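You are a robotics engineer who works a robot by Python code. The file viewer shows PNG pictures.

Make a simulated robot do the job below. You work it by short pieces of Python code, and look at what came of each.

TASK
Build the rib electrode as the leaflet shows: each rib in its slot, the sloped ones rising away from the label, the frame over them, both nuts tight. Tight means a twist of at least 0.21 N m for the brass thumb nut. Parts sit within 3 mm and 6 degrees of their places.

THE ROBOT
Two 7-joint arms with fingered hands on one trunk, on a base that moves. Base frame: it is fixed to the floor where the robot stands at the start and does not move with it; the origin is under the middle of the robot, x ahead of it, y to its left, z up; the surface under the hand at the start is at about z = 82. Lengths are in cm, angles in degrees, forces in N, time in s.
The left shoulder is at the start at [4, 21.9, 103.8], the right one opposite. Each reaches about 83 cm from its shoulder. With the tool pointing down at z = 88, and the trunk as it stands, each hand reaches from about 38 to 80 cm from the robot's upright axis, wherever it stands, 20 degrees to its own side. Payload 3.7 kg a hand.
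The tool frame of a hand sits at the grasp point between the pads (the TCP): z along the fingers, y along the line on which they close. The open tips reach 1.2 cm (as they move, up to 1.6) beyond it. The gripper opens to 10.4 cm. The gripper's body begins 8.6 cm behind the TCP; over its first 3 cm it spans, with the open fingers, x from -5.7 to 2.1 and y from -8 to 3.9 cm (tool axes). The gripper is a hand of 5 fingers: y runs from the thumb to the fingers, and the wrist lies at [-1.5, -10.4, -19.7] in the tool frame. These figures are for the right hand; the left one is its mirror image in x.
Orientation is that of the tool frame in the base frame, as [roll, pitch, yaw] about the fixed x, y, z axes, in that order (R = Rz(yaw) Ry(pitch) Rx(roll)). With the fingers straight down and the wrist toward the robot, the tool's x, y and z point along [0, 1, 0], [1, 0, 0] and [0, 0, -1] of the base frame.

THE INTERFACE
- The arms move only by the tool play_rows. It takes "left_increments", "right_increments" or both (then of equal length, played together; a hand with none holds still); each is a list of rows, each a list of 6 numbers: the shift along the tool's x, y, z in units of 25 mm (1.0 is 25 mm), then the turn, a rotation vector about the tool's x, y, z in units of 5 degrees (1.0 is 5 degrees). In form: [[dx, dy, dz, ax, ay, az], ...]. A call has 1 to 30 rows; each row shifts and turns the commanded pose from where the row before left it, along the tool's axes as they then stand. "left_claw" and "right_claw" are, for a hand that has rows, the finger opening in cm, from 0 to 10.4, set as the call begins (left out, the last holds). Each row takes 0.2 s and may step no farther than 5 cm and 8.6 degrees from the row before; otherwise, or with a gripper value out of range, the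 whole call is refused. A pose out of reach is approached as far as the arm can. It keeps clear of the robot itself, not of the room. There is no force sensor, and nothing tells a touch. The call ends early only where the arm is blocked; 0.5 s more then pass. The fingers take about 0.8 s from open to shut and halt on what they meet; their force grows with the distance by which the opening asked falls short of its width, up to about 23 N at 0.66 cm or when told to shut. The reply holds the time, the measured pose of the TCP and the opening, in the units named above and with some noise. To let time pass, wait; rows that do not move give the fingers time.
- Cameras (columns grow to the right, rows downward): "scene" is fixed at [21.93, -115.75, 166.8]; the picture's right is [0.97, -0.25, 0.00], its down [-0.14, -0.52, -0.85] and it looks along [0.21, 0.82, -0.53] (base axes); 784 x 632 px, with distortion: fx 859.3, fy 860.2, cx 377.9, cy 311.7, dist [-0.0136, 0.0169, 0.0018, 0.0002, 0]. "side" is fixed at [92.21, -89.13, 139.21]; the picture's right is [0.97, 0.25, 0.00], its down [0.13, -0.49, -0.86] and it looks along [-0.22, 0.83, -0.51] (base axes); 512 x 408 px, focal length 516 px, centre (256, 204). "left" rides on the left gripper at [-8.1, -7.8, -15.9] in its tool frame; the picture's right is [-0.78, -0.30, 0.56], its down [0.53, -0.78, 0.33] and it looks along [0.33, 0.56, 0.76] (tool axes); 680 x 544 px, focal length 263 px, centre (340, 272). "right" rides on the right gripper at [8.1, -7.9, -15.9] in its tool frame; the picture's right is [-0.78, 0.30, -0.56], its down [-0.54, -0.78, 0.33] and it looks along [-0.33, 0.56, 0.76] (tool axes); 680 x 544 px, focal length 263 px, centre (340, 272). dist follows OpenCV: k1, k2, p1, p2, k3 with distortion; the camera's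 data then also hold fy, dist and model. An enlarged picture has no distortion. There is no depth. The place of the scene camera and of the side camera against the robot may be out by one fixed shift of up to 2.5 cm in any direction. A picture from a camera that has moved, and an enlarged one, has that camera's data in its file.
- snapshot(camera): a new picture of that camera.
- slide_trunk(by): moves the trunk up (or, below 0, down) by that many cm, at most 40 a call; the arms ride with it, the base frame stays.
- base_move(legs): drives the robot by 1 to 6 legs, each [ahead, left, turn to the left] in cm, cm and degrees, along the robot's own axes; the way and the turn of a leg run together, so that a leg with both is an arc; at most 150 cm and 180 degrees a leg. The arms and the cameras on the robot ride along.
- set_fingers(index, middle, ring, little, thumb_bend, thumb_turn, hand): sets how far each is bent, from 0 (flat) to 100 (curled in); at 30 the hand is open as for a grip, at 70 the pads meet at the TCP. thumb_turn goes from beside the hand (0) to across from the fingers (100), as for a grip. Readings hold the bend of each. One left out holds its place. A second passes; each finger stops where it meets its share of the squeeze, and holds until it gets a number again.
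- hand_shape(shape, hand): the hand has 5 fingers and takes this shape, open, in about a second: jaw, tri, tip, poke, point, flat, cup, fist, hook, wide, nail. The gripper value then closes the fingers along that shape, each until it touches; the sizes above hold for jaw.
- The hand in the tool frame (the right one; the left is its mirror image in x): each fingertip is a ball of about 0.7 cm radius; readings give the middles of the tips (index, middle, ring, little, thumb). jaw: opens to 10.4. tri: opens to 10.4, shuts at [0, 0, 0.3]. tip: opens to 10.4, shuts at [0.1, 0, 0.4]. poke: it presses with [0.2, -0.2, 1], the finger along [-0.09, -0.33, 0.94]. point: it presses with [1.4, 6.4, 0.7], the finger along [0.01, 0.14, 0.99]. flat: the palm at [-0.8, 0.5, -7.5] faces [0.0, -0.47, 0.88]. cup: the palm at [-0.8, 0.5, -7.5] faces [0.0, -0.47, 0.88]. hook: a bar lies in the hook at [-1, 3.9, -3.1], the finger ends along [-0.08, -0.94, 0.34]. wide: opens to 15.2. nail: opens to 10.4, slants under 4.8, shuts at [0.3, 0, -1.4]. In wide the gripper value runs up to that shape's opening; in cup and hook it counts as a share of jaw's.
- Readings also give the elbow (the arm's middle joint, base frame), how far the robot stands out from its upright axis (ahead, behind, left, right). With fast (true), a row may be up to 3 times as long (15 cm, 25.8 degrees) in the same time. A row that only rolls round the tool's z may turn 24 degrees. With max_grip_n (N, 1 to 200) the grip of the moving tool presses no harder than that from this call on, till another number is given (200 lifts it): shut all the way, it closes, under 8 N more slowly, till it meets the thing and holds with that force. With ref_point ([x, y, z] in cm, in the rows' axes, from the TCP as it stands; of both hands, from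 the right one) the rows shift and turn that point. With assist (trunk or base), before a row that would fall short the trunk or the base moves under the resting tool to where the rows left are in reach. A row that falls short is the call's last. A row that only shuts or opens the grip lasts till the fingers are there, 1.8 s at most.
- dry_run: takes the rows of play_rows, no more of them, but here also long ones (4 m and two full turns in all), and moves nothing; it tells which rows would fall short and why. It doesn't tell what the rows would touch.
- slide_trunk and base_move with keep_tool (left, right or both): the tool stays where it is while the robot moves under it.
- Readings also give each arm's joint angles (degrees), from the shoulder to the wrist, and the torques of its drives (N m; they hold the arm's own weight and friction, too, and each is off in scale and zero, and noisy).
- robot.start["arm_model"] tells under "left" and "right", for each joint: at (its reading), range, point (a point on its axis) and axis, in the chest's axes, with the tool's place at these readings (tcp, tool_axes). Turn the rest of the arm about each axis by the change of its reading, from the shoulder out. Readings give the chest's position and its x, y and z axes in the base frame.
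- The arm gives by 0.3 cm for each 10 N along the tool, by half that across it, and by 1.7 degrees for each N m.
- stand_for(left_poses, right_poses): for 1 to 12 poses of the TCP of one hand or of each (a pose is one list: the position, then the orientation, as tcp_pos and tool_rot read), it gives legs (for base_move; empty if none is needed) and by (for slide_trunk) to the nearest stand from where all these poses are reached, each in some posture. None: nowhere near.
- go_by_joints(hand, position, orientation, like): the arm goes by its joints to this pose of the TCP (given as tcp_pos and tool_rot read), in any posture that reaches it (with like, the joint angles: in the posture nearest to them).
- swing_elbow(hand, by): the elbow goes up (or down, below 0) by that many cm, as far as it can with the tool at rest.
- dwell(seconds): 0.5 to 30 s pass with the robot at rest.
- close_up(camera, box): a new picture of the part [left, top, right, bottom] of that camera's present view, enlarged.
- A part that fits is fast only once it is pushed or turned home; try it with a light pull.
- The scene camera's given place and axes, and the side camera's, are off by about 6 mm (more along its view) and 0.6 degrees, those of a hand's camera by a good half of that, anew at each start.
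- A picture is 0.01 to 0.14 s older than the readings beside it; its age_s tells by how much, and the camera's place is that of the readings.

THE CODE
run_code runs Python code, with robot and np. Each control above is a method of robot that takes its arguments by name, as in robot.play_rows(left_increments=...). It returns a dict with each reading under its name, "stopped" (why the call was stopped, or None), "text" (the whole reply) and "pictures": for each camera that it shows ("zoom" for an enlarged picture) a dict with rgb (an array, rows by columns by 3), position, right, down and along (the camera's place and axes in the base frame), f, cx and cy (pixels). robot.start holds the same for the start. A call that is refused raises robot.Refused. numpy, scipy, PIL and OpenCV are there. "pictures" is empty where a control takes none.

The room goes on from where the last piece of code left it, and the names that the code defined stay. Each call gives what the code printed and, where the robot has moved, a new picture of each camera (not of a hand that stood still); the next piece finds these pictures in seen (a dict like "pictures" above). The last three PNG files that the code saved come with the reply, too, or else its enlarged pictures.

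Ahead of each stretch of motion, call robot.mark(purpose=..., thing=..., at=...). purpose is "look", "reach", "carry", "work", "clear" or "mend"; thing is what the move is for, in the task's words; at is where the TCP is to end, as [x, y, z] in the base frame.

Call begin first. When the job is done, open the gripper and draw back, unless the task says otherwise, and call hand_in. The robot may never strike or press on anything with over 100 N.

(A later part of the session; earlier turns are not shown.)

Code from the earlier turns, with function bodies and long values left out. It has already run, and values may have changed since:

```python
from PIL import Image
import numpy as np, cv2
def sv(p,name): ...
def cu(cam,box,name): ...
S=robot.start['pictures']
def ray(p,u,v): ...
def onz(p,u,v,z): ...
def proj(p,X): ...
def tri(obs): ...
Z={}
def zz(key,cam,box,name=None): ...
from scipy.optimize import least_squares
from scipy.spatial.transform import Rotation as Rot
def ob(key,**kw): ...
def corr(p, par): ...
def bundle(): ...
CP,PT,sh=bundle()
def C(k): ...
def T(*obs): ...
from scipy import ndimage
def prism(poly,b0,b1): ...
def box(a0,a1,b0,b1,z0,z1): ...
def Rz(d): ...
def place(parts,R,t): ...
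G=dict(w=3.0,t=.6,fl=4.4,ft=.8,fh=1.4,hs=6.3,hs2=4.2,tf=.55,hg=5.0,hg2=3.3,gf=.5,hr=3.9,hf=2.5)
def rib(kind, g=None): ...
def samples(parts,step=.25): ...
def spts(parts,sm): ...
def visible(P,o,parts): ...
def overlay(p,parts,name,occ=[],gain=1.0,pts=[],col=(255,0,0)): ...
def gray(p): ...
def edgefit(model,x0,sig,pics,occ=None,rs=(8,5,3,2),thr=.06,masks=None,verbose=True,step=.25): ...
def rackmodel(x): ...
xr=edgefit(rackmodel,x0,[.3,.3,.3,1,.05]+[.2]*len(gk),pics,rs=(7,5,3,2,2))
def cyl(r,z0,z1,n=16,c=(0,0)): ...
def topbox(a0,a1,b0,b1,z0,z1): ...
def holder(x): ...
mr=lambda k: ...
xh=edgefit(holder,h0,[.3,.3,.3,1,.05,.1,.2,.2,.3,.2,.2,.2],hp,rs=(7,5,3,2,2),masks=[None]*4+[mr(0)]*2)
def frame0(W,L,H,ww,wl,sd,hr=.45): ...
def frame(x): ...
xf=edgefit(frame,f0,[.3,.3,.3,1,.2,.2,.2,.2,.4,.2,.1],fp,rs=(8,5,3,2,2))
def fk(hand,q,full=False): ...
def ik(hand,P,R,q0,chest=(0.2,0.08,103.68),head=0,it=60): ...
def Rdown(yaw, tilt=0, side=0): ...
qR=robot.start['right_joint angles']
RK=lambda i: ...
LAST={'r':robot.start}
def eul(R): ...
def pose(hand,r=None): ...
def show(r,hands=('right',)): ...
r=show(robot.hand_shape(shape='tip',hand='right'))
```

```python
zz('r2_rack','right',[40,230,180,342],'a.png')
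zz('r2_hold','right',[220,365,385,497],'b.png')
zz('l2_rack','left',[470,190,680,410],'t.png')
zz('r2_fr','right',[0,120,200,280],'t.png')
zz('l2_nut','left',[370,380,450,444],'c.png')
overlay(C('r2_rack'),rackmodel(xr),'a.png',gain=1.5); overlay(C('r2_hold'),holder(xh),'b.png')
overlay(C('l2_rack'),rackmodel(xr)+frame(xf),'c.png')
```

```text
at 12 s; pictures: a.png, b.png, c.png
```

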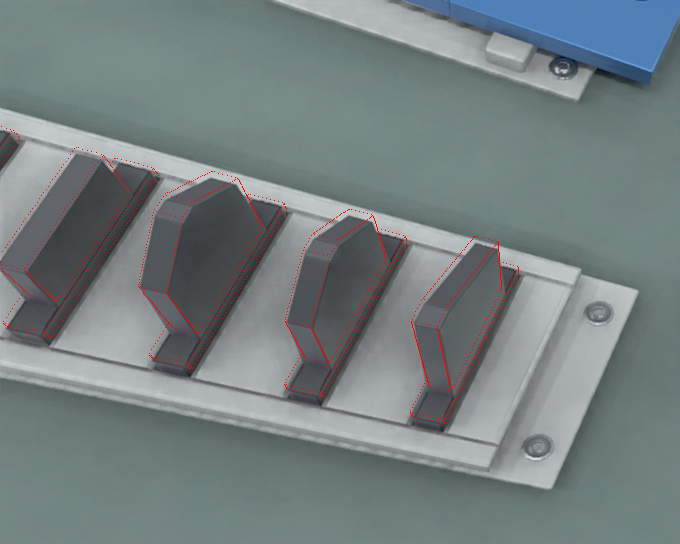

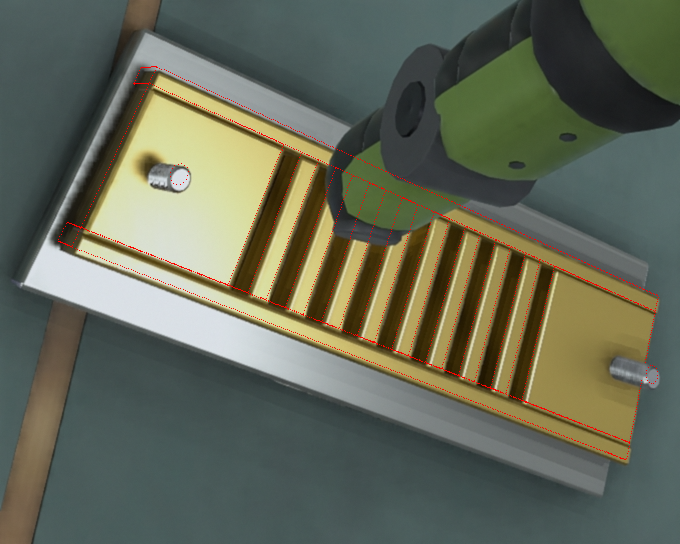

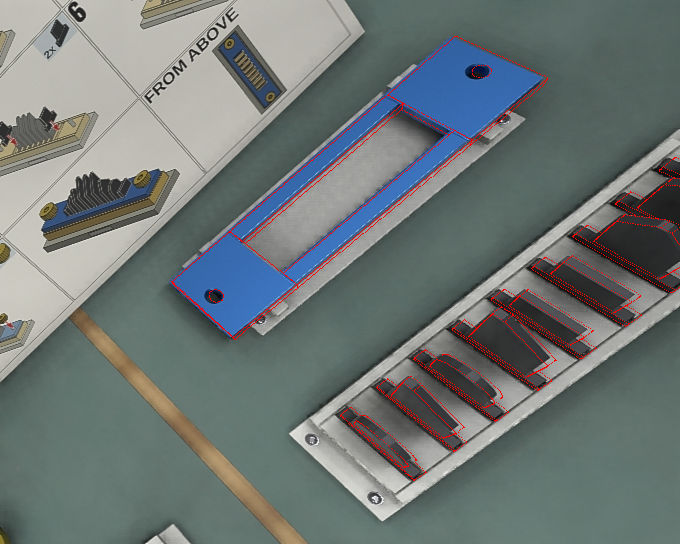

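```python
from scipy.spatial.transform import Slerp
CMD={h:pose(h) for h in('right','left')}
CMD['right']=(CMD['right'][0],Rot.from_euler('xyz',[-179.83,0.02,90.0],degrees=True).as_matrix())
def rows_from(P0,R0,poses):
    rows=[]
    for P,R in poses:
        rows.append([float(v) for v in np.r_[R0.T@(P-P0)/2.5,np.degrees(Rot.from_matrix(R0.T@R).as_rotvec())/5]]); P0,R0=P,R
    return rows
def path(start,wps,v=3.2,w=7.0,blend=2.0,acc=1.1,vend=None):
    # smooth path through waypoints [(P,R)], corners rounded; returns poses, one a row
    W=[start]+list(wps); Ps=[];Qs=[]
    for (P0,R0),(P1,R1) in zip(W[:-1],W[1:]):
        rv=Rot.from_matrix(R0.T@R1).as_rotvec()
        L=max(np.linalg.norm(P1-P0),np.degrees(np.linalg.norm(rv))*v/w); n=max(2,int(L/.05))
        for s in np.arange(n)/n: Ps.append(P0+(P1-P0)*s)
        Qs.append((Rot.from_matrix(R0)*Rot.from_rotvec(np.outer(np.arange(n)/n,rv))).as_quat())
    Ps=np.array(Ps+[W[-1][0]]); Q=np.vstack(Qs+[Rot.from_matrix(W[-1][1]).as_quat()[None]])
    for i in range(1,len(Q)):
        if Q[i]@Q[i-1]<0: Q[i]=-Q[i]
    A=np.c_[Ps,Q]; k=min(int(blend/.05),len(A)-2)
    if k>1 and len(W)>2:
        B=np.vstack([2*A[0]-A[k:0:-1],A,2*A[-1]-A[-2:-k-2:-1]]); ker=np.bartlett(2*k+1); ker/=ker.sum()
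        A=np.stack([np.convolve(B[:,j],ker,'valid') for j in range(7)],1)
    Rr=Rot.from_quat(A[:,3:]); ds=np.maximum(np.linalg.norm(np.diff(A[:,:3],axis=0),axis=1),np.degrees((Rr[:-1].inv()*Rr[1:]).magnitude())*v/w)+1e-9
    s=np.r_[0,np.cumsum(ds)]; sm=(s[1:]+s[:-1])/2
    vel=np.minimum(v,np.minimum(np.sqrt(2*acc*sm+.04),np.sqrt(2*(vend or acc)*(s[-1]-sm)+.01)))
    t=np.r_[0,np.cumsum(ds/vel)]; n=max(1,int(np.ceil(t[-1])))
    out=[]
    for tt in np.arange(1,n+1)/n*t[-1]:
        a=np.array([np.interp(tt,t,A[:,j]) for j in range(7)]); out.append((a[:3],Rot.from_quat(a[3:]).as_matrix()))
    out[-1]=(np.array(W[-1][0],float),W[-1][1]); return out
def play(poses,hand='right',claw=None,dry=False,**kw):
    rows=rows_from(*CMD[hand],poses)
    if dry:
        r=robot.dry_run(**{hand+'_increments':rows[:30]}); print(len(rows),'rows:',r['text'][:700]); return r
    for i in range(0,len(rows),30):
        a={hand+'_increments':rows[i:i+30]}; a.update(kw)
        if claw is not None and i==0: a[hand+'_claw']=claw
        r=robot.play_rows(**a); LAST['r']=r
        if r['stopped']:
            print('STOPPED',r['stopped']); CMD[hand]=pose(hand,r); show(r,(hand,)); raise RuntimeError('stopped')
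        CMD[hand]=poses[min(i+30,len(rows))-1]
    show(r,(hand,)); P,R=pose(hand,r)
    print('  rows',len(rows),'meas-cmd',P-CMD[hand][0],np.degrees(Rot.from_matrix(R@CMD[hand][1].T).as_rotvec()))
    return r
def go(wps,hand='right',claw=None,dry=False,kw={},**k):
    return play(path(CMD[hand],[(np.array(P,float),R) for P,R in wps],**k),hand,claw,dry,**kw)
YR=xr[3]
P=RK(0)+[0,0,9.5]
robot.mark(purpose='reach',thing='sloped rib at the near end of the rack',at=list(map(float,RK(0)+[0,0,3])))
go([(P,Rdown(YR))])
r=show(robot.set_fingers(index=50,middle=25,ring=25,little=25,thumb_bend=50,hand='right'))
print(r['right_fingertips'],r['right_bend'])
```

```text
right t 14.9 [58.35, 1.15, 93.41] [179.9, -0.1, 103.2] w 9.77 q [71.6, 25.0, -74.5, 106.4, -137.4, 84.4, -117.4] stopped None
  rows 10 meas-cmd [-0.19 -0.15  0.09] [ 0.12 -0.07 -0.42]
right t 16.4 [58.45, 1.24, 93.4] [179.9, 0.0, 103.3] w 5.99 q [71.5, 25.0, -74.5, 106.4, -137.4, 84.4, -117.4] stopped None
[[0.61, 4.06, 0.61], [-1.0, 0.73, -2.44], [-2.69, -0.02, -3.25], [-3.91, -0.24, -4.19], [0.43, -3.44, 0.35]] [43.0, 79.0, 82.0, 83.0, 49.0, 98.0]
at 16 s; pictures: scene, right, side
```

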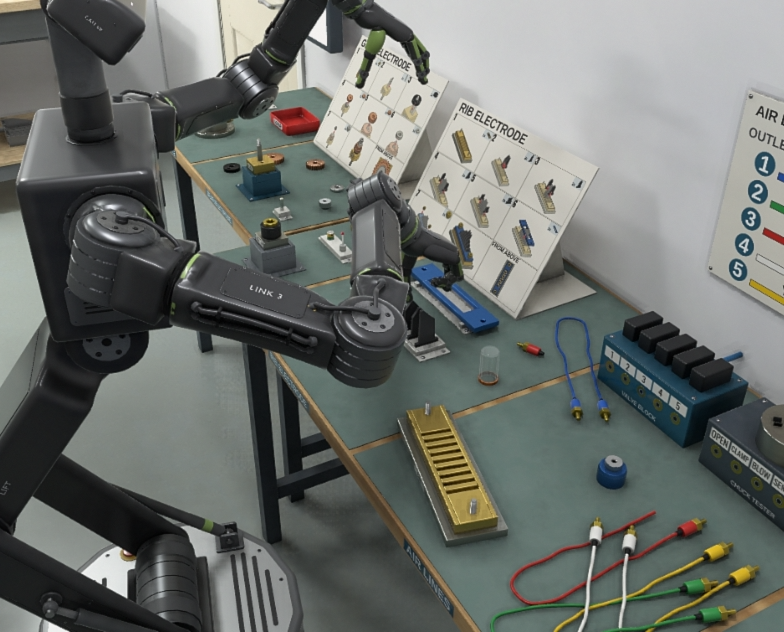

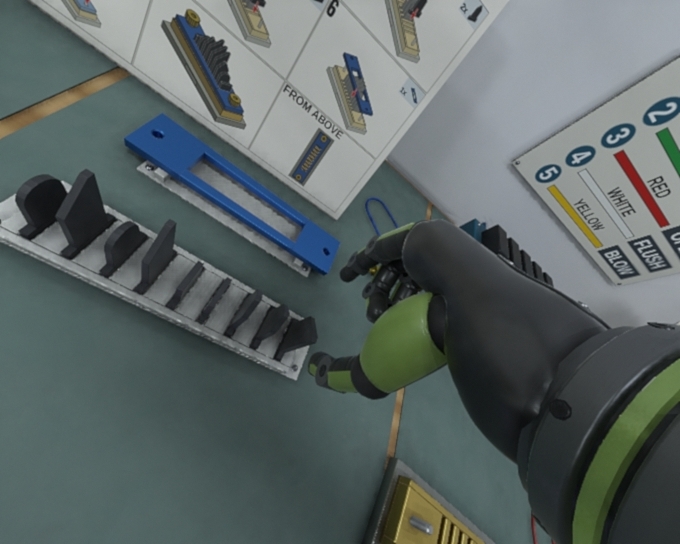

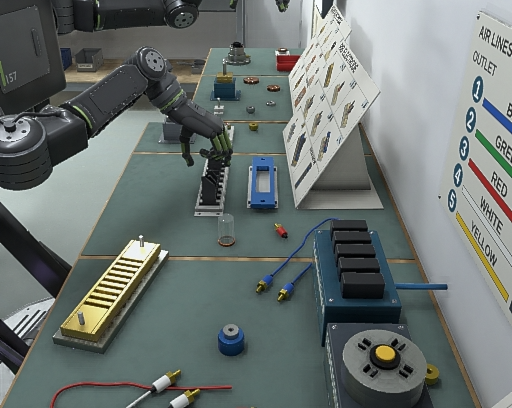

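```python
print(r['text'])
r=show(robot.dwell(seconds=0.5)); print(r['right_fingertips'],r['right_bend'])
zz('h1','side',[160,100,260,200],'a.png')
zz('h3','right',[270,220,450,400],'b.png')
```

```text
time: 16.4
left_tcp_pos: [60.63, 34.1, 118.55]
left_tool_rot: [-179.9, 0.1, 89.9]
left_grip_width: 10.39
left_shape: jaw
left_bend: [30.0, 30.0, 30.0, 30.0, 30.0, 97.0]
left_fingertips: [[-0.61, 5.8, 0.26], [1.13, 5.95, 0.4], [2.74, 5.97, -0.01], [4.37, 5.68, -1.91], [-0.11, -5.88, 0.18]]
left_joint angles: [82.1, 44.2, -31.7, 93.2, 58.5, -111.8, 26.6]
left_joint torques: [13.25, 0.94, 4.73, 1.25, -0.32, 0.7, 0.05]
left_elbow: [35.67, 46.11, 115.36]
right_tcp_pos: [58.45, 1.24, 93.4]
right_tool_rot: [179.9, 0.0, 103.3]
right_grip_width: 5.99
right_shape: fingers
right_bend: [43.0, 79.0, 82.0, 83.0, 49.0, 98.0]
right_fingertips: [[0.61, 4.06, 0.61], [-1.0, 0.73, -2.44], [-2.69, -0.02, -3.25], [-3.91, -0.24, -4.19], [0.43, -3.44, 0.35]]
right_joint angles: [71.5, 25.0, -74.5, 106.4, -137.4, 84.4, -117.4]
right_joint torques: [15.66, -0.43, 6.42, 2.12, -0.53, -0.5, 0.05]
right_elbow: [40.22, -30.6, 107.86]
trunk travel left (down, up): [-40.5, 6.6]
robot x, y, heading: [8.27, 2.79, -0.2]
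stands out: [60.2, 34.0, 51.2, 40.0]
chest position: [8.26, 3.09, 116.59]
chest axes: [[1.0, 0.0, -0.0026], [0.0, 1.0, -0.001], [0.0026, 0.001, 1.0]]
right t 16.9 [58.45, 1.25, 93.4] [179.9, 0.0, 103.3] w 5.3 q [71.5, 25.0, -74.5, 106.4, -137.4, 84.4, -117.4] stopped None
[[0.56, 3.38, 0.38], [-0.92, 1.98, -1.42], [-2.63, 1.16, -2.2], [-3.86, 0.67, -3.49], [0.43, -3.44, 0.35]] [50.0, 71.0, 74.0, 77.0, 50.0, 98.0]
at 17 s; pictures: scene, right, side, a.png, b.png
```

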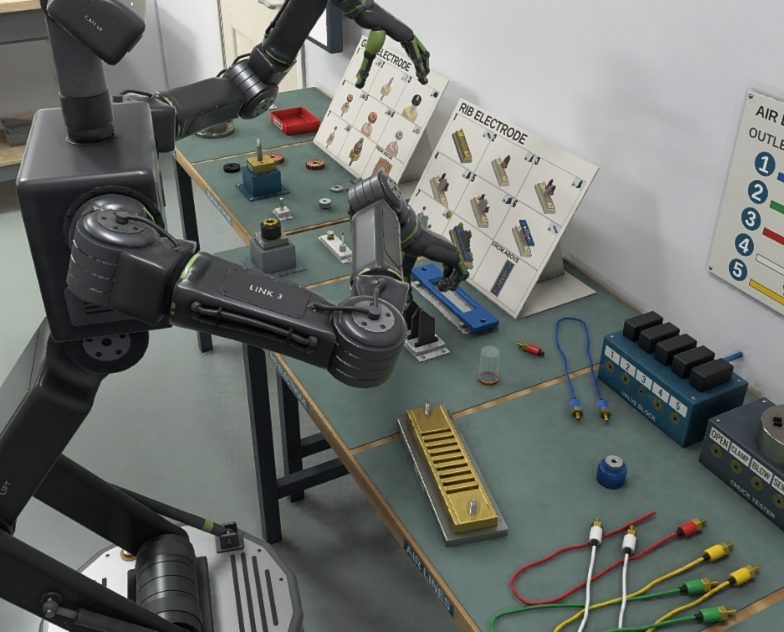

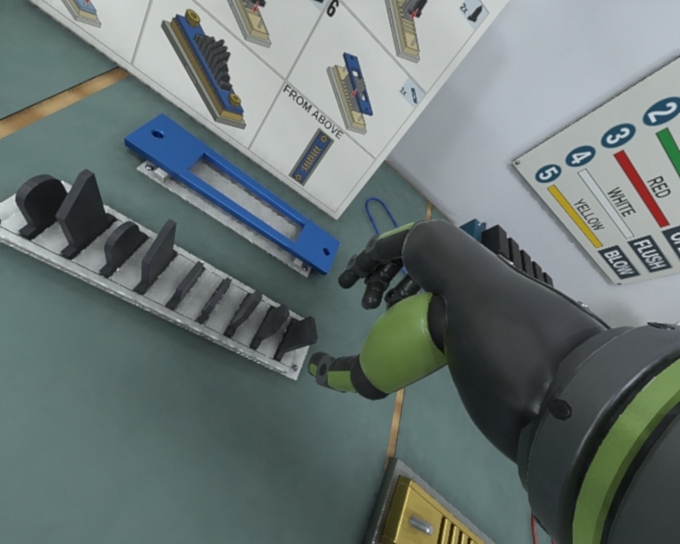

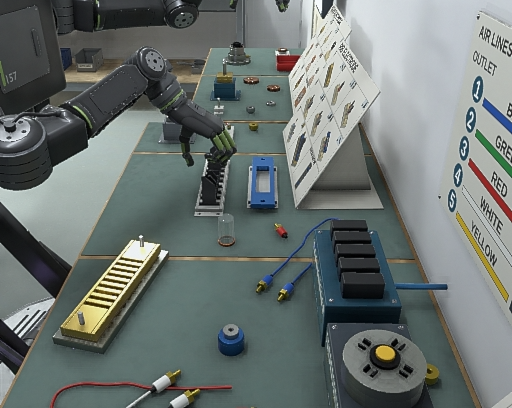

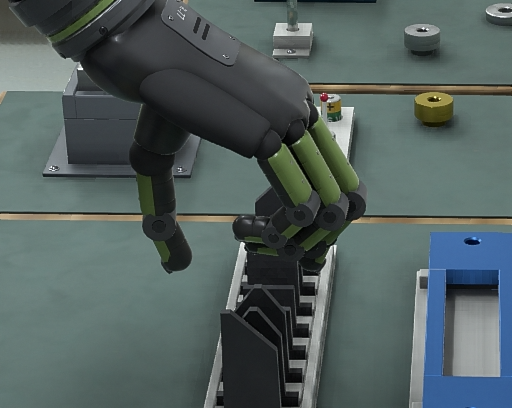

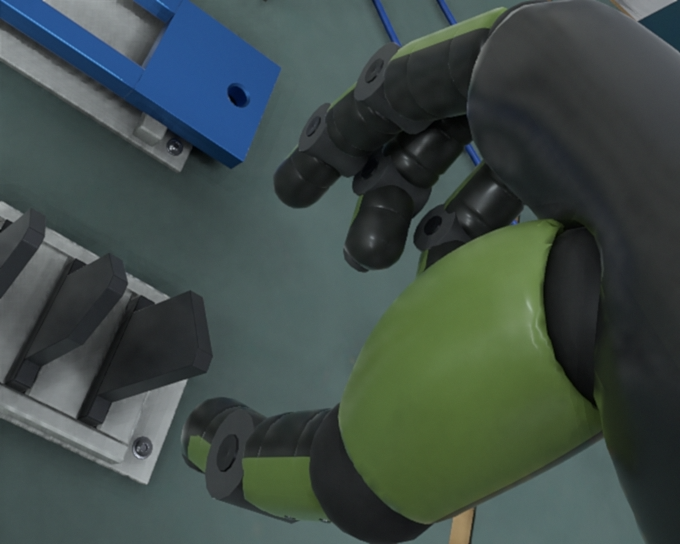

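```python
r=show(robot.dwell(seconds=3.3)); print(r['right_fingertips'],r['right_bend'])
zz('h1','side',[160,100,260,200],'a.png')
zz('h3','right',[270,220,450,400],'b.png')
zz('r3_rack','right',[210,270,330,390],'t.png')
overlay(C('r3_rack'),rackmodel(xr),'c.png',gain=1.5)
```

```text
right t 20.2 [58.45, 1.24, 93.4] [179.9, 0.0, 103.3] w 5.31 q [71.5, 25.0, -74.5, 106.4, -137.4, 84.4, -117.4] stopped None
[[0.63, 3.35, 0.42], [-1.16, 6.76, 0.28], [-2.83, 6.43, -0.19], [-4.19, 4.6, -1.56], [0.43, -3.44, 0.35]] [50.0, 25.0, 27.0, 44.0, 49.0, 98.0]
at 20 s; pictures: scene, side, b.png, t.png, c.png
```

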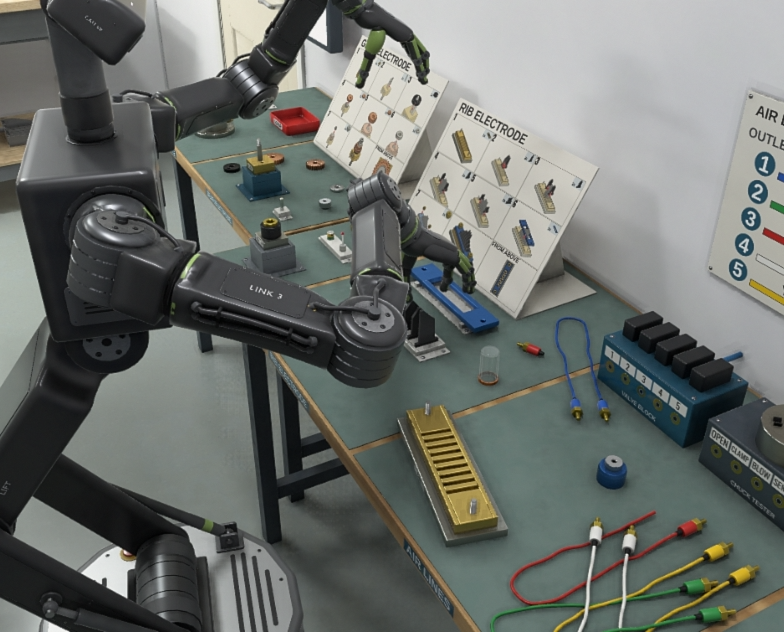

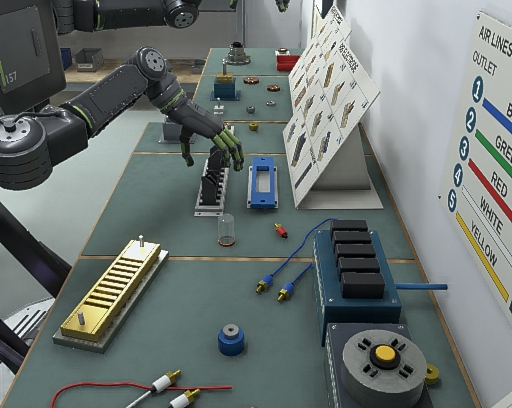

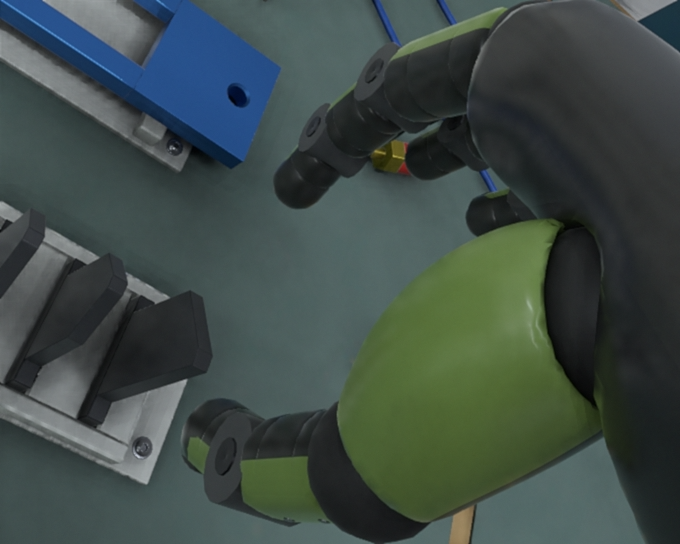

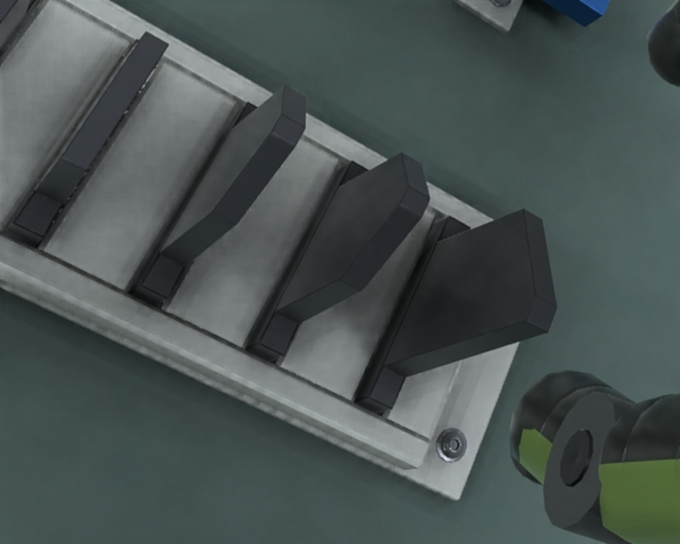

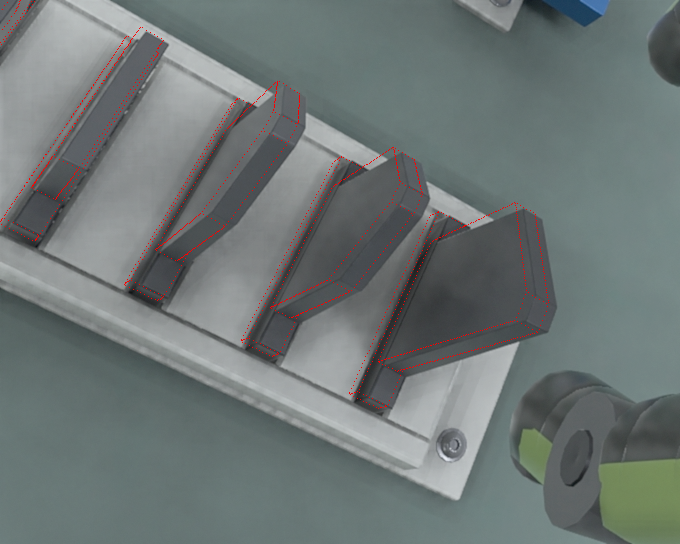

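```python
def camfit(p,parts,occ=None,sig=(.3,.3,.3,.1,.1,.1),rs=(12,8,5,3,2),mask=None,others=[]):
    # correct a camera's pose against known parts: move the parts, then invert
    c=np.array(p['position'],float)
    def mv(x): 
        R=Rot.from_rotvec(np.radians(x[3:])).as_matrix(); return R,c-R@c+x[:3]
    x=edgefit(lambda x:place(parts,*mv(x)),np.zeros(6),sig,[p]+others,occ=occ,rs=rs,masks=[mask]+[None]*len(others))
    R,t=mv(x); print(' camfit',-x)
    def fix(p):
        q=dict(p); q['position']=R.T@(p['position']-t)
        for k in('right','down','along'): q[k]=R.T@p[k]
        return q
    return fix,(R.T,-R.T@t)
def circles(p,Xs,rad,name,gain=1.6):
    im=(255*(p['rgb']/255.)**(1/gain)).astype(np.uint8).copy()
    for X in Xs:
        d=X-p['position']; L=np.linalg.norm(d); d/=L; a=np.cross(d,[0,0,1]); a/=np.linalg.norm(a); b=np.cross(d,a)
        for t in np.linspace(0,2*np.pi,70):
            u,w=proj(p,X+rad*(a*np.cos(t)+b*np.sin(t)))
            if 0<=u<im.shape[1]-1 and 0<=w<im.shape[0]-1: im[int(round(w)),int(round(u))]=(255,0,0)
    Image.fromarray(im).save(name)
zz('r3_all','right',[0,140,345,400],'t.png')
fix,(Rc,tc)=camfit(C('r3_rack'),rackmodel(xr),others=[C('r3_all')])
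P,R=pose('right'); tips=np.array(LAST['r']['right_fingertips'])
Pw,Rw=Rc@P+tc,Rc@R; print(P,Pw)
zz('h3','right',[295,255,385,395],'t.png'); zz('h1','side',[175,135,250,195],'t.png')
circles(C('h3'),[P+R@tips[i] for i in(0,4)],.7,'a.png'); circles(C('h1'),[Pw+Rw@tips[i] for i in range(5)],.7,'b.png')
overlay(fix(C('r3_rack')),rackmodel(xr),'c.png',gain=1.5)
```

```text
edgefit n [492, 1023] med 0.56
 camfit [ 0.07  0.07 -0.09  0.09  0.19  0.06]
[58.45  1.24 93.4 ] [58.48  1.35 93.27]
at 20 s; pictures: a.png, b.png, c.png
```

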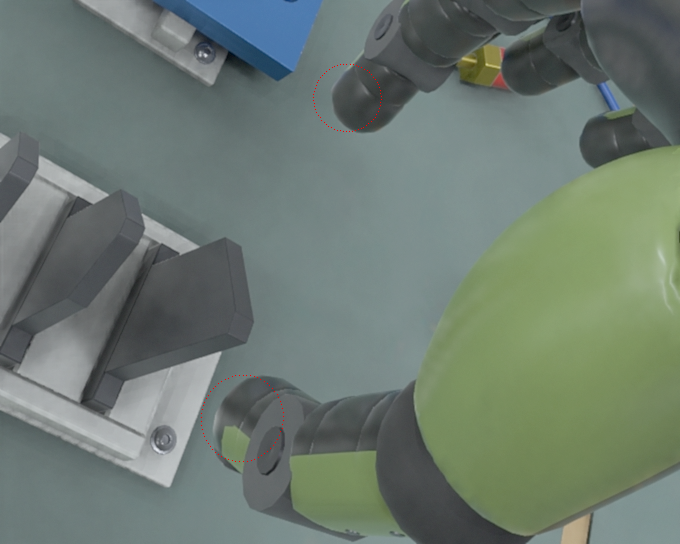

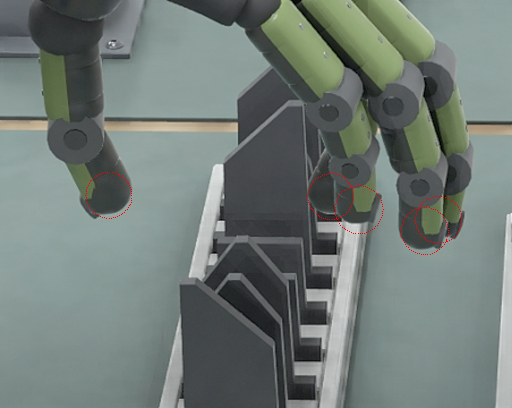

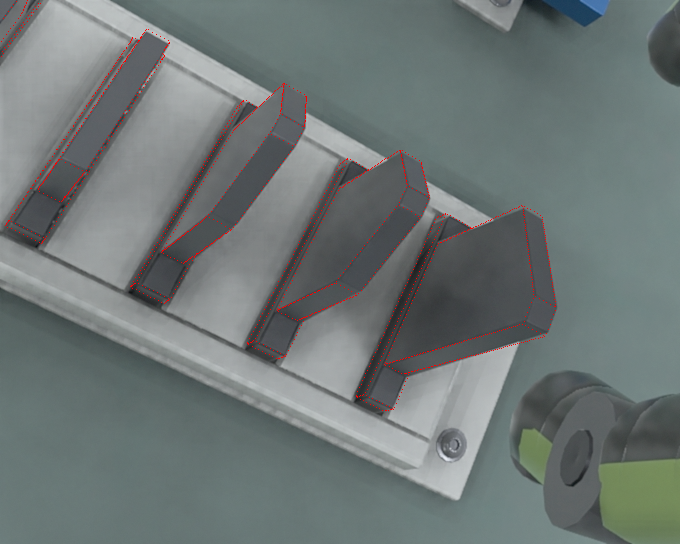

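```python
def ballfit(p,X,arc,rad=.7,sr=22):
    # fit the outline of a ball over an arc (deg, picture angles, 0=right, 90=down)
    g=gray(p); c=proj(p,X); r=p['f']*rad/((X-p['position'])@p['along'])
    for s_ in (sr,sr/2,4,3):
        Q=[]
        for a in np.radians(np.linspace(*arc,30)):
            d=np.array([np.cos(a),np.sin(a)]); s=np.arange(max(3,r-s_),r+s_,.5); q=c+s[:,None]*d
            pr=np.stack([ndimage.map_coordinates(g[...,k],[q[:,1],q[:,0]],order=1) for k in range(3)],-1).sum(1)
            Q.append(c+s[1:-1][(pr[2:]-pr[:-2]).argmax()]*d)
        Q=np.array(Q); r0=p['f']*rad/((X-p['position'])@p['along'])
        s=least_squares(lambda x:np.r_[np.linalg.norm(Q-x[:2],axis=1)-x[2],(x[2]-r0)*.3],np.r_[c,r],loss='cauchy'); c,r=s.x[:2],s.x[2]
    return c,r,r/r0*rad
ci,ri,a=ballfit(C('h3'),P+R@tips[0],(40,220)); print(ci,ri,a)
ct,rt,a=ballfit(C('h3'),P+R@tips[4],(150,290)); print(ct,rt,a)
cs,rs_,a=ballfit(C('h1'),Pw+Rw@tips[4],(-30,100),sr=8); print(cs,rs_,a)
cs2,rs2,a=ballfit(C('h1'),Pw+Rw@tips[2],(80,190),sr=8); print(cs2,rs2,a)
Xt,e=tri([(fix(C('h3')),*ct),(C('h1'),*cs)]); print('thumb',Xt,e,'in tool',Rw.T@(Xt-Pw),tips[4])
im=(255*(Z['h3']['rgb']/255.)**(1/1.6)).astype(np.uint8).copy()
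for c,r_ in[(ci,ri),(ct,rt)]: cv2.circle(im,tuple(int(round(v*16)) for v in c),int(r_*16),(255,0,0),1,shift=4)
Image.fromarray(im[40:500,180:460]).resize((560,920)).save('a.png')
im=(255*(Z['h1']['rgb']/255.)**(1/1.6)).astype(np.uint8).copy()
for c,r_ in[(cs,rs_),(cs2,rs2)]: cv2.circle(im,tuple(int(round(v*16)) for v in c),int(r_*16),(255,0,0),1,shift=4)
Image.fromarray(im[100:280,40:490]).resize((1125,450),Image.BICUBIC).save('b.png')
```

```text
[364.66  99.65] 32.51180787136783 0.6755175400075888
[256.45 440.78] 65.47517407218082 1.1191862242235342
[105.84 188.51] 25.045569747061506 0.7681394388511148
[421.01 225.91] 22.872324603223372 0.6803797158735335
thumb [54.92  0.7  93.22] [0.14, 0.14] in tool [ 0.19 -3.61  0.05] [ 0.43 -3.44  0.35]
at 20 s; pictures: a.png, b.png
```

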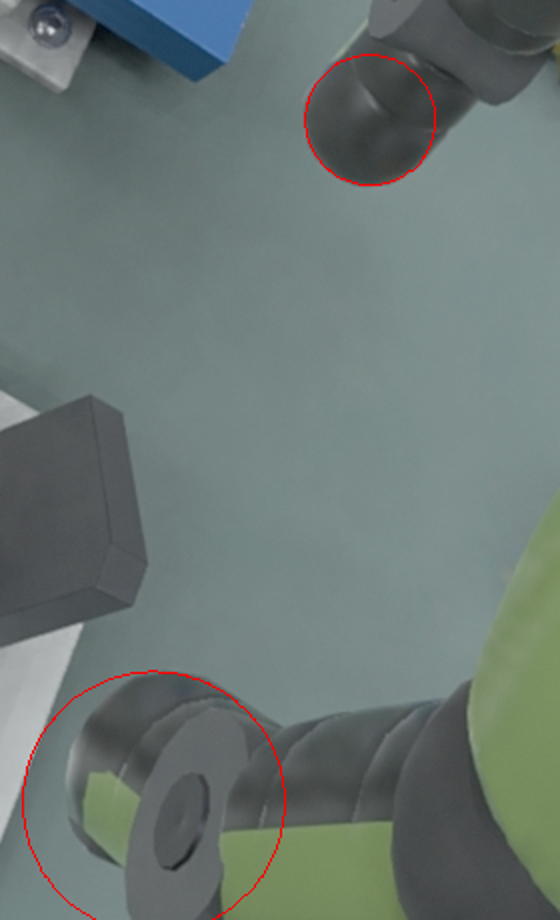

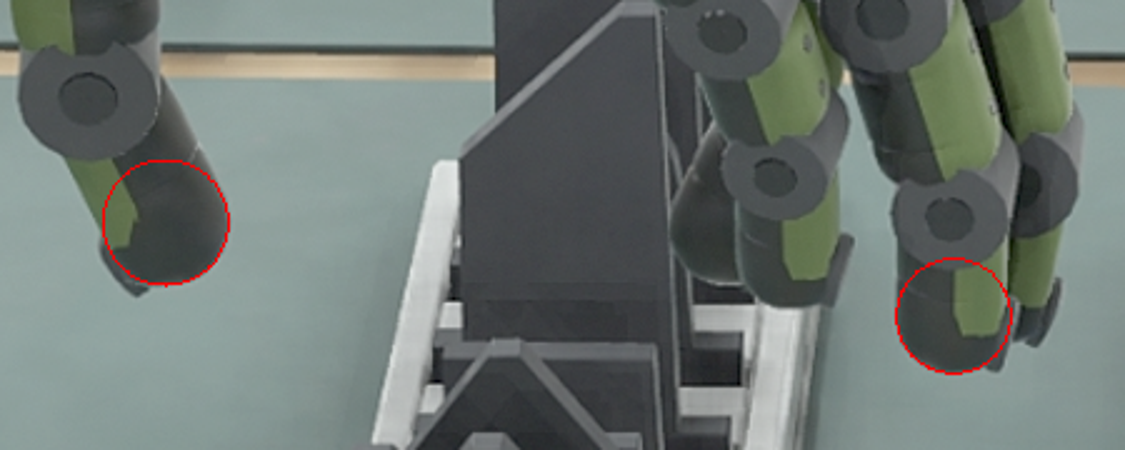

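```python
Xt,e=tri([(fix(C('h3')),259,421.5),(C('h1'),*cs)]); print('thumb',Xt,e,'in tool',Rw.T@(Xt-Pw),tips[4])
Xi,e=tri([(fix(C('h3')),*ci),(C('h1'),330.5,191.3)]); print('index',Xi,e,'in tool',Rw.T@(Xi-Pw),tips[0])
print('rack frame',Rz(YR).T@(Xt-RK(0)),Rz(YR).T@(Xi-RK(0)))
print('vs readings',Xt-(P+R@tips[4]),Xi-(P+R@tips[0]))
```

```text
thumb [55.05  0.79 93.23] [0.01, 0.01] in tool [ 0.25 -3.47  0.04] [ 0.43 -3.44  0.35]
index [61.68  2.48 93.13] [0.02, 0.02] in tool [0.36 3.38 0.14] [0.63 3.35 0.42]
rack frame [-3.52  0.32  9.41] [3.33 0.41 9.31]
vs readings [ 0.04 -0.08  0.19] [ 0.11 -0.14  0.14]
at 20 s; pictures: none, as the robot has not moved
```

```python
TF=np.array([-.22,0,-.29])
G['fh']=1.4
P0,R0=CMD['right']; d=Rz(YR)@[0.1,-0.37,-6.6]
go([(P0+d,R0)],kw=dict(max_grip_n=12),v=2.2)
def tipsnow(): return np.array(LAST['r']['right_fingertips'])
def handrack(parts,box=[230,250,390,390],name='a.png'):
    zz('hA','right',box,'t.png'); zz('hB','right',[0,100,360,420],'t.png')
    fix,(Rc,tc)=camfit(C('hA'),parts,others=[C('hB')])
    P,R=pose('right'); Rw=Rc@R; Pw=Rc@P+tc+Rw@TF
    print(' tool in vision frame minus reading',Pw-P)
    return fix,Pw,Rw
fix,Pw,Rw=handrack(rackmodel(xr))
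tp=tipsnow(); print(tp,LAST['r']['right_bend'])
for i in(0,4): print(Rz(YR).T@(Pw+Rw@tp[i]-RK(0)))
overlay(fix(C('hA')),rackmodel(xr),'a.png',gain=1.5)
zz('h1','side',[180,160,255,220],'t.png'); circles(C('h1'),[Pw+Rw@tp[i] for i in range(5)],.7,'b.png')
```

```text
right t 21.7 [58.64, 0.89, 86.9] [179.9, -0.1, 103.3] w 5.27 q [64.9, 25.6, -78.1, 103.6, -144.7, 77.7, -116.7] stopped None
  rows 5 meas-cmd [-0.08 -0.08  0.18] [ 0.12 -0.07 -0.32]
edgefit n [412, 950] med 0.64
 camfit [ 0.06 -0.08  0.04  0.12  0.07  0.11]
 tool in vision frame minus reading [ 0.1  -0.24  0.3 ]
[[ 0.63  3.35  0.42]
 [-1.16  6.76  0.28]
 [-2.88  6.69 -0.23]
 [-4.45  5.73 -1.95]
 [ 0.43 -3.44  0.35]] [50.0, 25.0, 25.0, 31.0, 55.0, 97.0]
[ 3.4  -0.06  2.97]
[-3.4  -0.24  3.03]
at 22 s; pictures: scene, right, side, a.png, t.png, b.png
```

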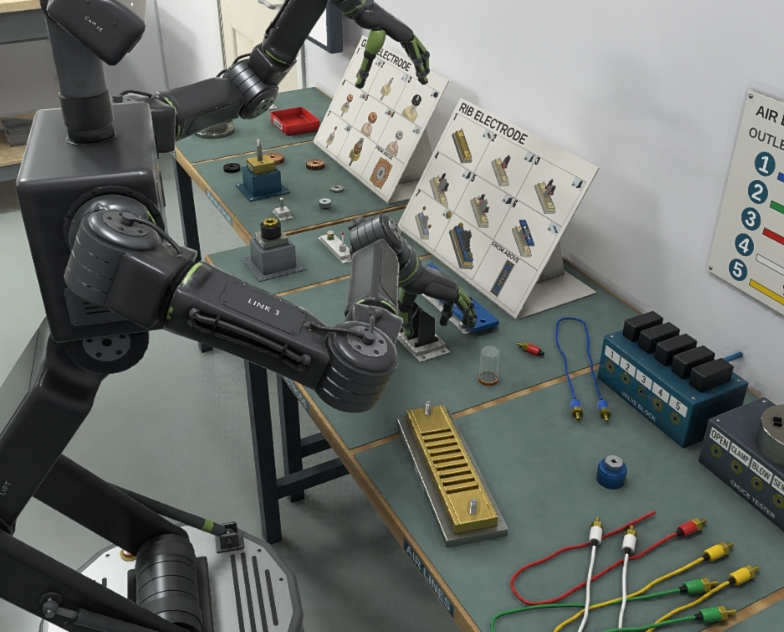

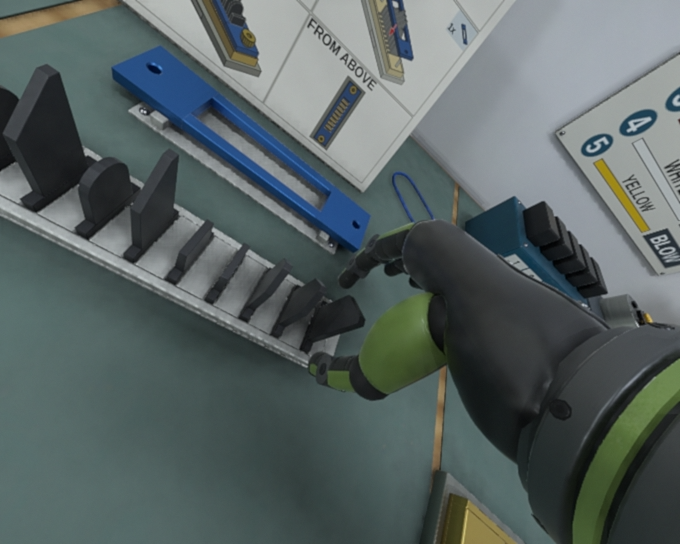

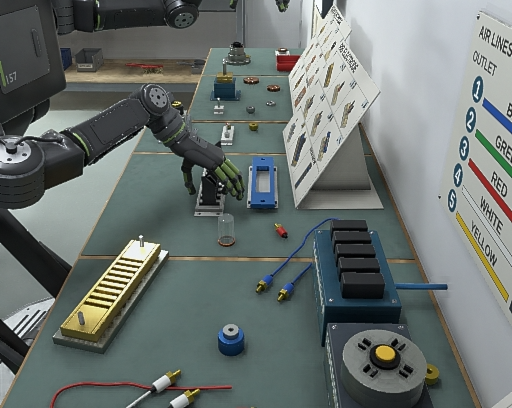

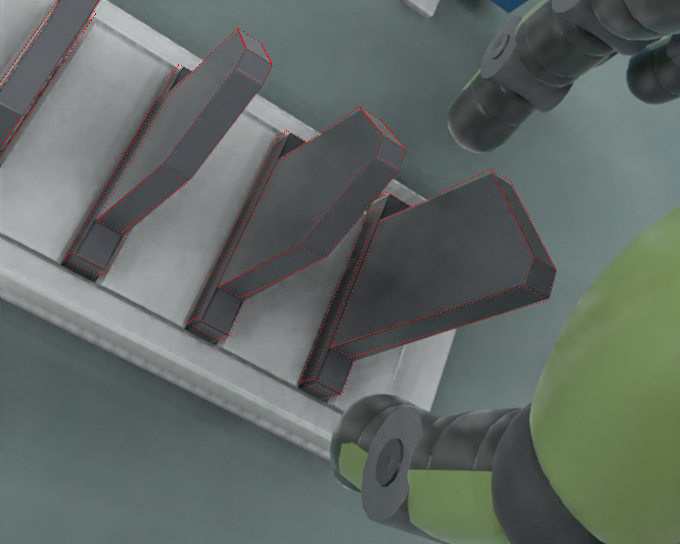

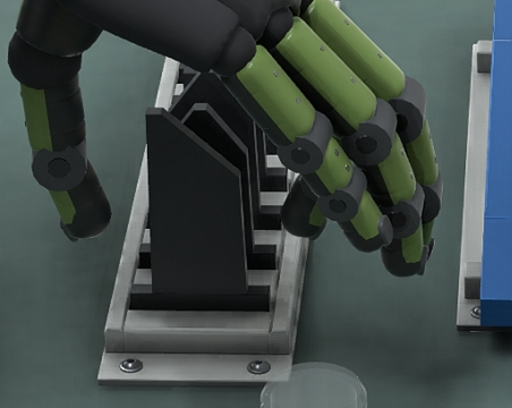

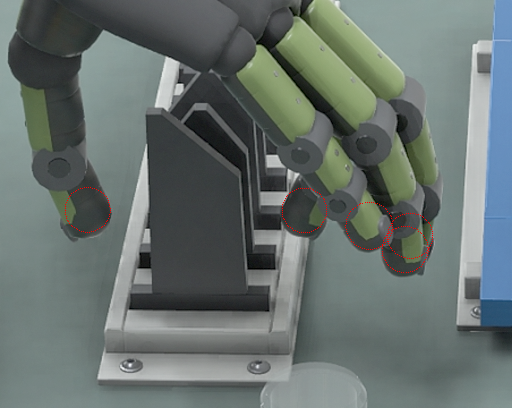

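```python
P0,R0=CMD['right']; d=Rz(YR)@[0.0,0.15,-0.2]
go([(P0+d,R0)])
r=show(robot.set_fingers(index=56,thumb_bend=56,hand='right')); print(r['right_fingertips'],r['right_bend'])
fix,Pw,Rw=handrack(rackmodel(xr))
tp=tipsnow()
for i in(0,4): print(Rz(YR).T@(Pw+Rw@tp[i]-RK(0)))
zz('h1','side',[180,160,255,220],'t.png'); circles(C('h1'),[Pw+Rw@tp[i] for i in range(5)],.7,'b.png')
circles(fix(C('hA')),[Pw+Rw@tp[i] for i in(0,4)],.7,'a.png')
```

```text
right t 22.3 [58.57, 0.95, 86.67] [179.9, 0.0, 103.2] w 5.27 q [64.8, 25.3, -78.2, 103.3, -144.9, 77.6, -116.6] stopped None
  rows 1 meas-cmd [-0.12 -0.16  0.15] [ 0.02 -0.1  -0.42]
right t 23.2 [58.54, 0.97, 86.65] [179.9, -0.1, 103.3] w 3.72 q [64.8, 25.3, -78.2, 103.4, -144.9, 77.6, -116.6] stopped None
[[0.58, 2.41, 0.41], [-1.16, 6.76, 0.28], [-2.88, 6.69, -0.23], [-4.54, 5.87, -2.16], [0.54, -2.66, 0.35]] [56.0, 25.0, 25.0, 27.0, 55.0, 97.0]
edgefit n [426, 930] med 0.61
 camfit [ 0.07 -0.06 -0.13 -0.06  0.11  0.01]
 tool in vision frame minus reading [ 0.09 -0.29  0.15]
[ 2.35 -0.06  2.57]
[-2.72 -0.07  2.63]
at 23 s; pictures: scene, right, side, t.png, b.png, a.png
```

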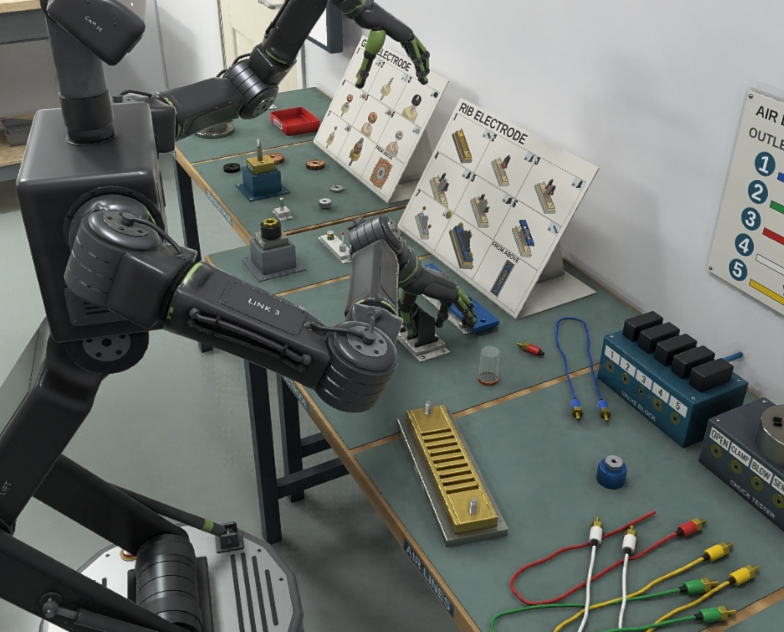

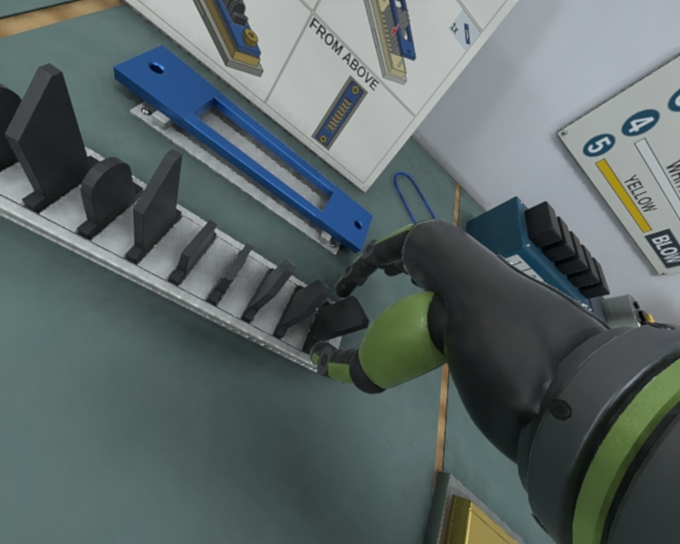

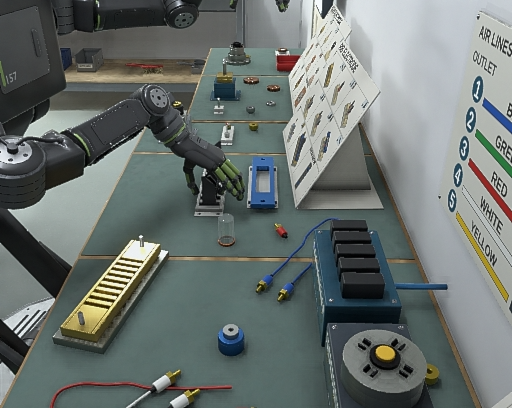

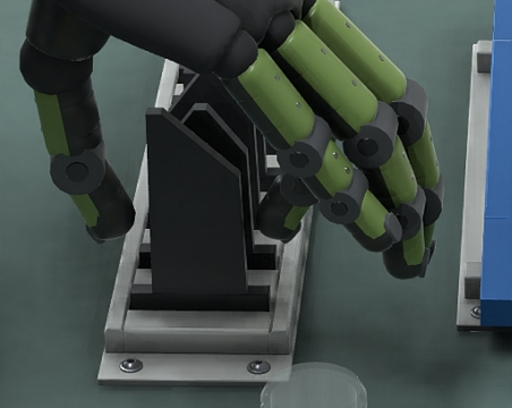

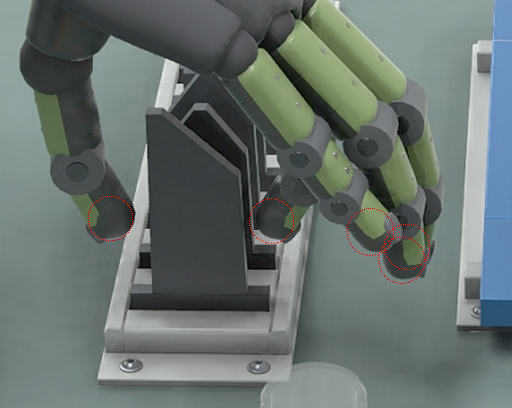

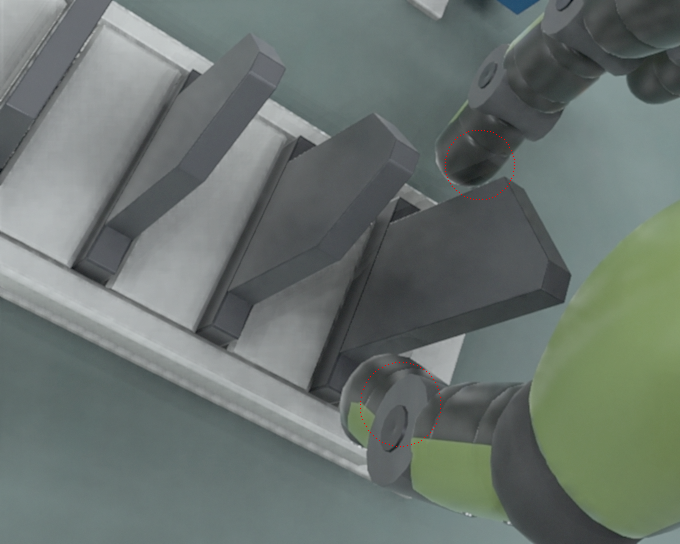

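```python
def camT(p):
    R=np.stack([p['right'],p['down'],p['along']],1).astype(float); U,_,Vt=np.linalg.svd(R); return np.array(p['position'],float),U@Vt
def mount(p,r):
    P,R=pose('right',r); c,Rc=camT(p); return R.T@(c-P),R.T@Rc
m0=mount(S['right'],robot.start); print(m0[0],np.round(m0[1],4).tolist())
for k in('hA','hB'):
    m=mount(Z[k],LAST['r']); print(k,Z[k]['position'],m[0],np.degrees(Rot.from_matrix(m[1]@m0[1].T).as_rotvec()))
print(seen['right']['position'],mount(seen['right'],LAST['r'])[0])
ci,ri,a=ballfit(fix(C('hA')),Pw+Rw@tp[0],(60,220)); print(ci,ri,a)
cs,rs_,a=ballfit(C('h1'),Pw+Rw@tp[4],(-30,100),sr=8); print(cs,rs_,a)
cs2,rs_,a=ballfit(C('h1'),Pw+Rw@tp[0],(70,200),sr=8); print(cs2,rs_,a)
Xi,e=tri([(fix(C('hA')),*ci),(C('h1'),*cs2)]); print(Rz(YR).T@(Xi-RK(0)),e)
Xt,e=tri([(fix(C('hA')),385,398),(C('h1'),*cs)]); print(Rz(YR).T@(Xt-RK(0)),e)
overlay(fix(C('hA')),rackmodel(xr),'a.png',gain=1.5)
```

```text
[  8.25  -8.04 -15.73] [[-0.776, -0.535, -0.334], [0.295, -0.7759, 0.5576], [-0.5574, 0.3342, 0.76]]
hA [ 48.83   7.22 102.56] [  8.34  -7.98 -15.91] [ 0.17  0.03 -0.04]
hB [ 48.83   7.22 102.56] [  8.34  -7.98 -15.91] [ 0.17  0.03 -0.04]
[ 48.83   7.22 102.56] [  8.34  -7.98 -15.91]
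[470.09 151.57] 33.25843190119059 0.6711733976896338
[111.63 214.17] 23.00503870578603 0.723945109183677
[277.62 213.16] 25.52509844412416 0.8030665313067369
[2.49 0.26 2.63] [0.05, 0.05]
[-2.73  0.22  2.6 ] [0.02, 0.02]
at 23 s; pictures: a.png
```

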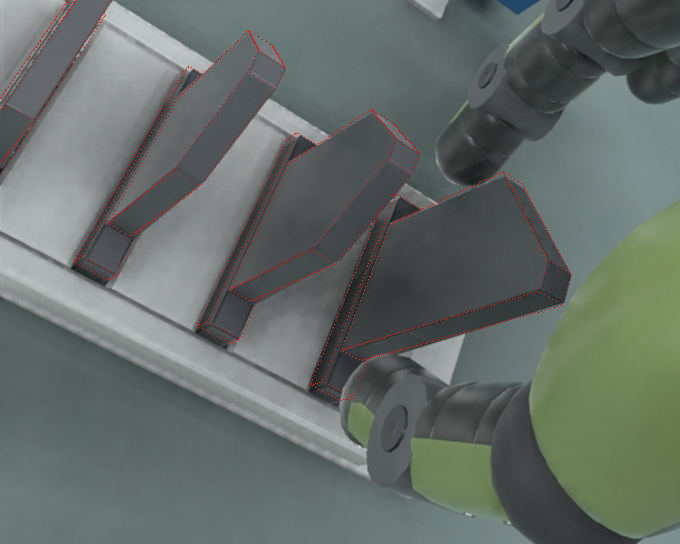

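```python
Mr=Rot.from_matrix([m0[1],m[1]]).mean().as_matrix()   # camera axes (as given) in tool frame
Mr=Mr@Rot.from_rotvec(np.radians(CP['right'][3:])).as_matrix()
def campos_in_tool(cam,Xs,ts):
    c,Rc=camT(cam); Rw=Rc@Mr.T
    return [t-Rw.T@(X-c) for X,t in zip(Xs,ts)]
a=campos_in_tool(fix(C('hA')),[Xi,Xt],[tp[0],tp[4]]); print(a)
fix0,_=camfit(C('r3_rack'),rackmodel(xr),others=[C('r3_all')])
b=campos_in_tool(fix0(C('r3_rack')),[np.array([61.68,2.48,93.13]),np.array([55.05,.79,93.23])],[np.array([.6,3.36,.4]),np.array([.43,-3.44,.35])]); print(b)
Mp=np.mean(a+b,0); print(Mp)
def toolfrom(cam):
    c,Rc=camT(cam); Rw=Rc@Mr.T; return c-Rw@Mp,Rw
Pw,Rw=toolfrom(fix(C('hA'))); print(Pw,Pw-CMD['right'][0],eul(Rw))
for i in(0,4): print(Rz(YR).T@(Pw+Rw@tp[i]-RK(0)))
```

```text
[array([  8.25,  -8.14, -15.55]), array([  8.28,  -7.98, -15.65])]
edgefit n [492, 1023] med 0.56
 camfit [ 0.07  0.07 -0.09  0.09  0.19  0.06]
[array([  8.32,  -8.05, -15.66]), array([  8.26,  -8.  , -15.62])]
[  8.28  -8.04 -15.62]
[58.61  0.98 86.79] [-0.08 -0.13  0.27] [-179.9    -0.08  103.33]
[2.4  0.24 2.56]
[-2.67  0.22  2.63]
at 23 s; pictures: none, as the robot has not moved
```

```python
P0,R0=CMD['right']; d=Rz(YR)@[0.08,-0.23,0]
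go([(P0+d,R0)])
def handrack(parts,box=[230,250,390,390],occ=None,mask=None):
    zz('hA','right',box,'t.png'); zz('hB','right',[0,100,360,420],'t.png')
    fix,_=camfit(C('hA'),parts,others=[C('hB')],occ=occ)
    Pw,Rw=toolfrom(fix(C('hA'))); print(' tool minus cmd',Pw-CMD['right'][0],eul(Rw))
    return fix,Pw,Rw
fix,Pw,Rw=handrack(rackmodel(xr))
bs=[Rz(YR).T@(Pw+Rw@tp[i]-RK(0)) for i in(0,4)]; print(bs)
if abs(bs[0][1]+bs[1][1])/2<0.1:
    r=show(robot.set_fingers(index=68,thumb_bend=68,hand='right')); print(r['right_fingertips'],r['right_bend'])
    zz('h1','side',[180,160,255,220],'b.png'); zz('hA','right',[280,260,390,380],'a.png')
```

```text
right t 23.6 [58.6, 0.75, 86.58] [179.9, -0.1, 103.3] w 3.72 q [64.8, 25.6, -78.2, 103.3, -144.8, 77.3, -116.9] stopped None
  rows 1 meas-cmd [-0.22 -0.16  0.06] [ 0.12 -0.07 -0.32]
edgefit n [398, 911] med 0.61
 camfit [-0.05 -0.03 -0.01  0.06  0.09  0.01]
 tool minus cmd [-0.1  -0.14  0.26] [-179.97   -0.1   103.36]
[array([2.46, 0.01, 2.55]), array([-2.61, -0.01,  2.61])]
right t 24.7 [58.49, 0.83, 86.6] [179.9, -0.1, 103.3] w 2.51 q [64.9, 25.6, -78.1, 103.4, -144.6, 77.4, -116.9] stopped None
[[0.77, 2.5, 0.61], [-1.16, 6.76, 0.28], [-2.88, 6.69, -0.23], [-4.51, 6.02, -2.15], [0.52, -1.48, 0.32]] [55.0, 25.0, 25.0, 26.0, 46.0, 98.0]
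at 25 s; pictures: scene, right, side, t.png, b.png, a.png
```

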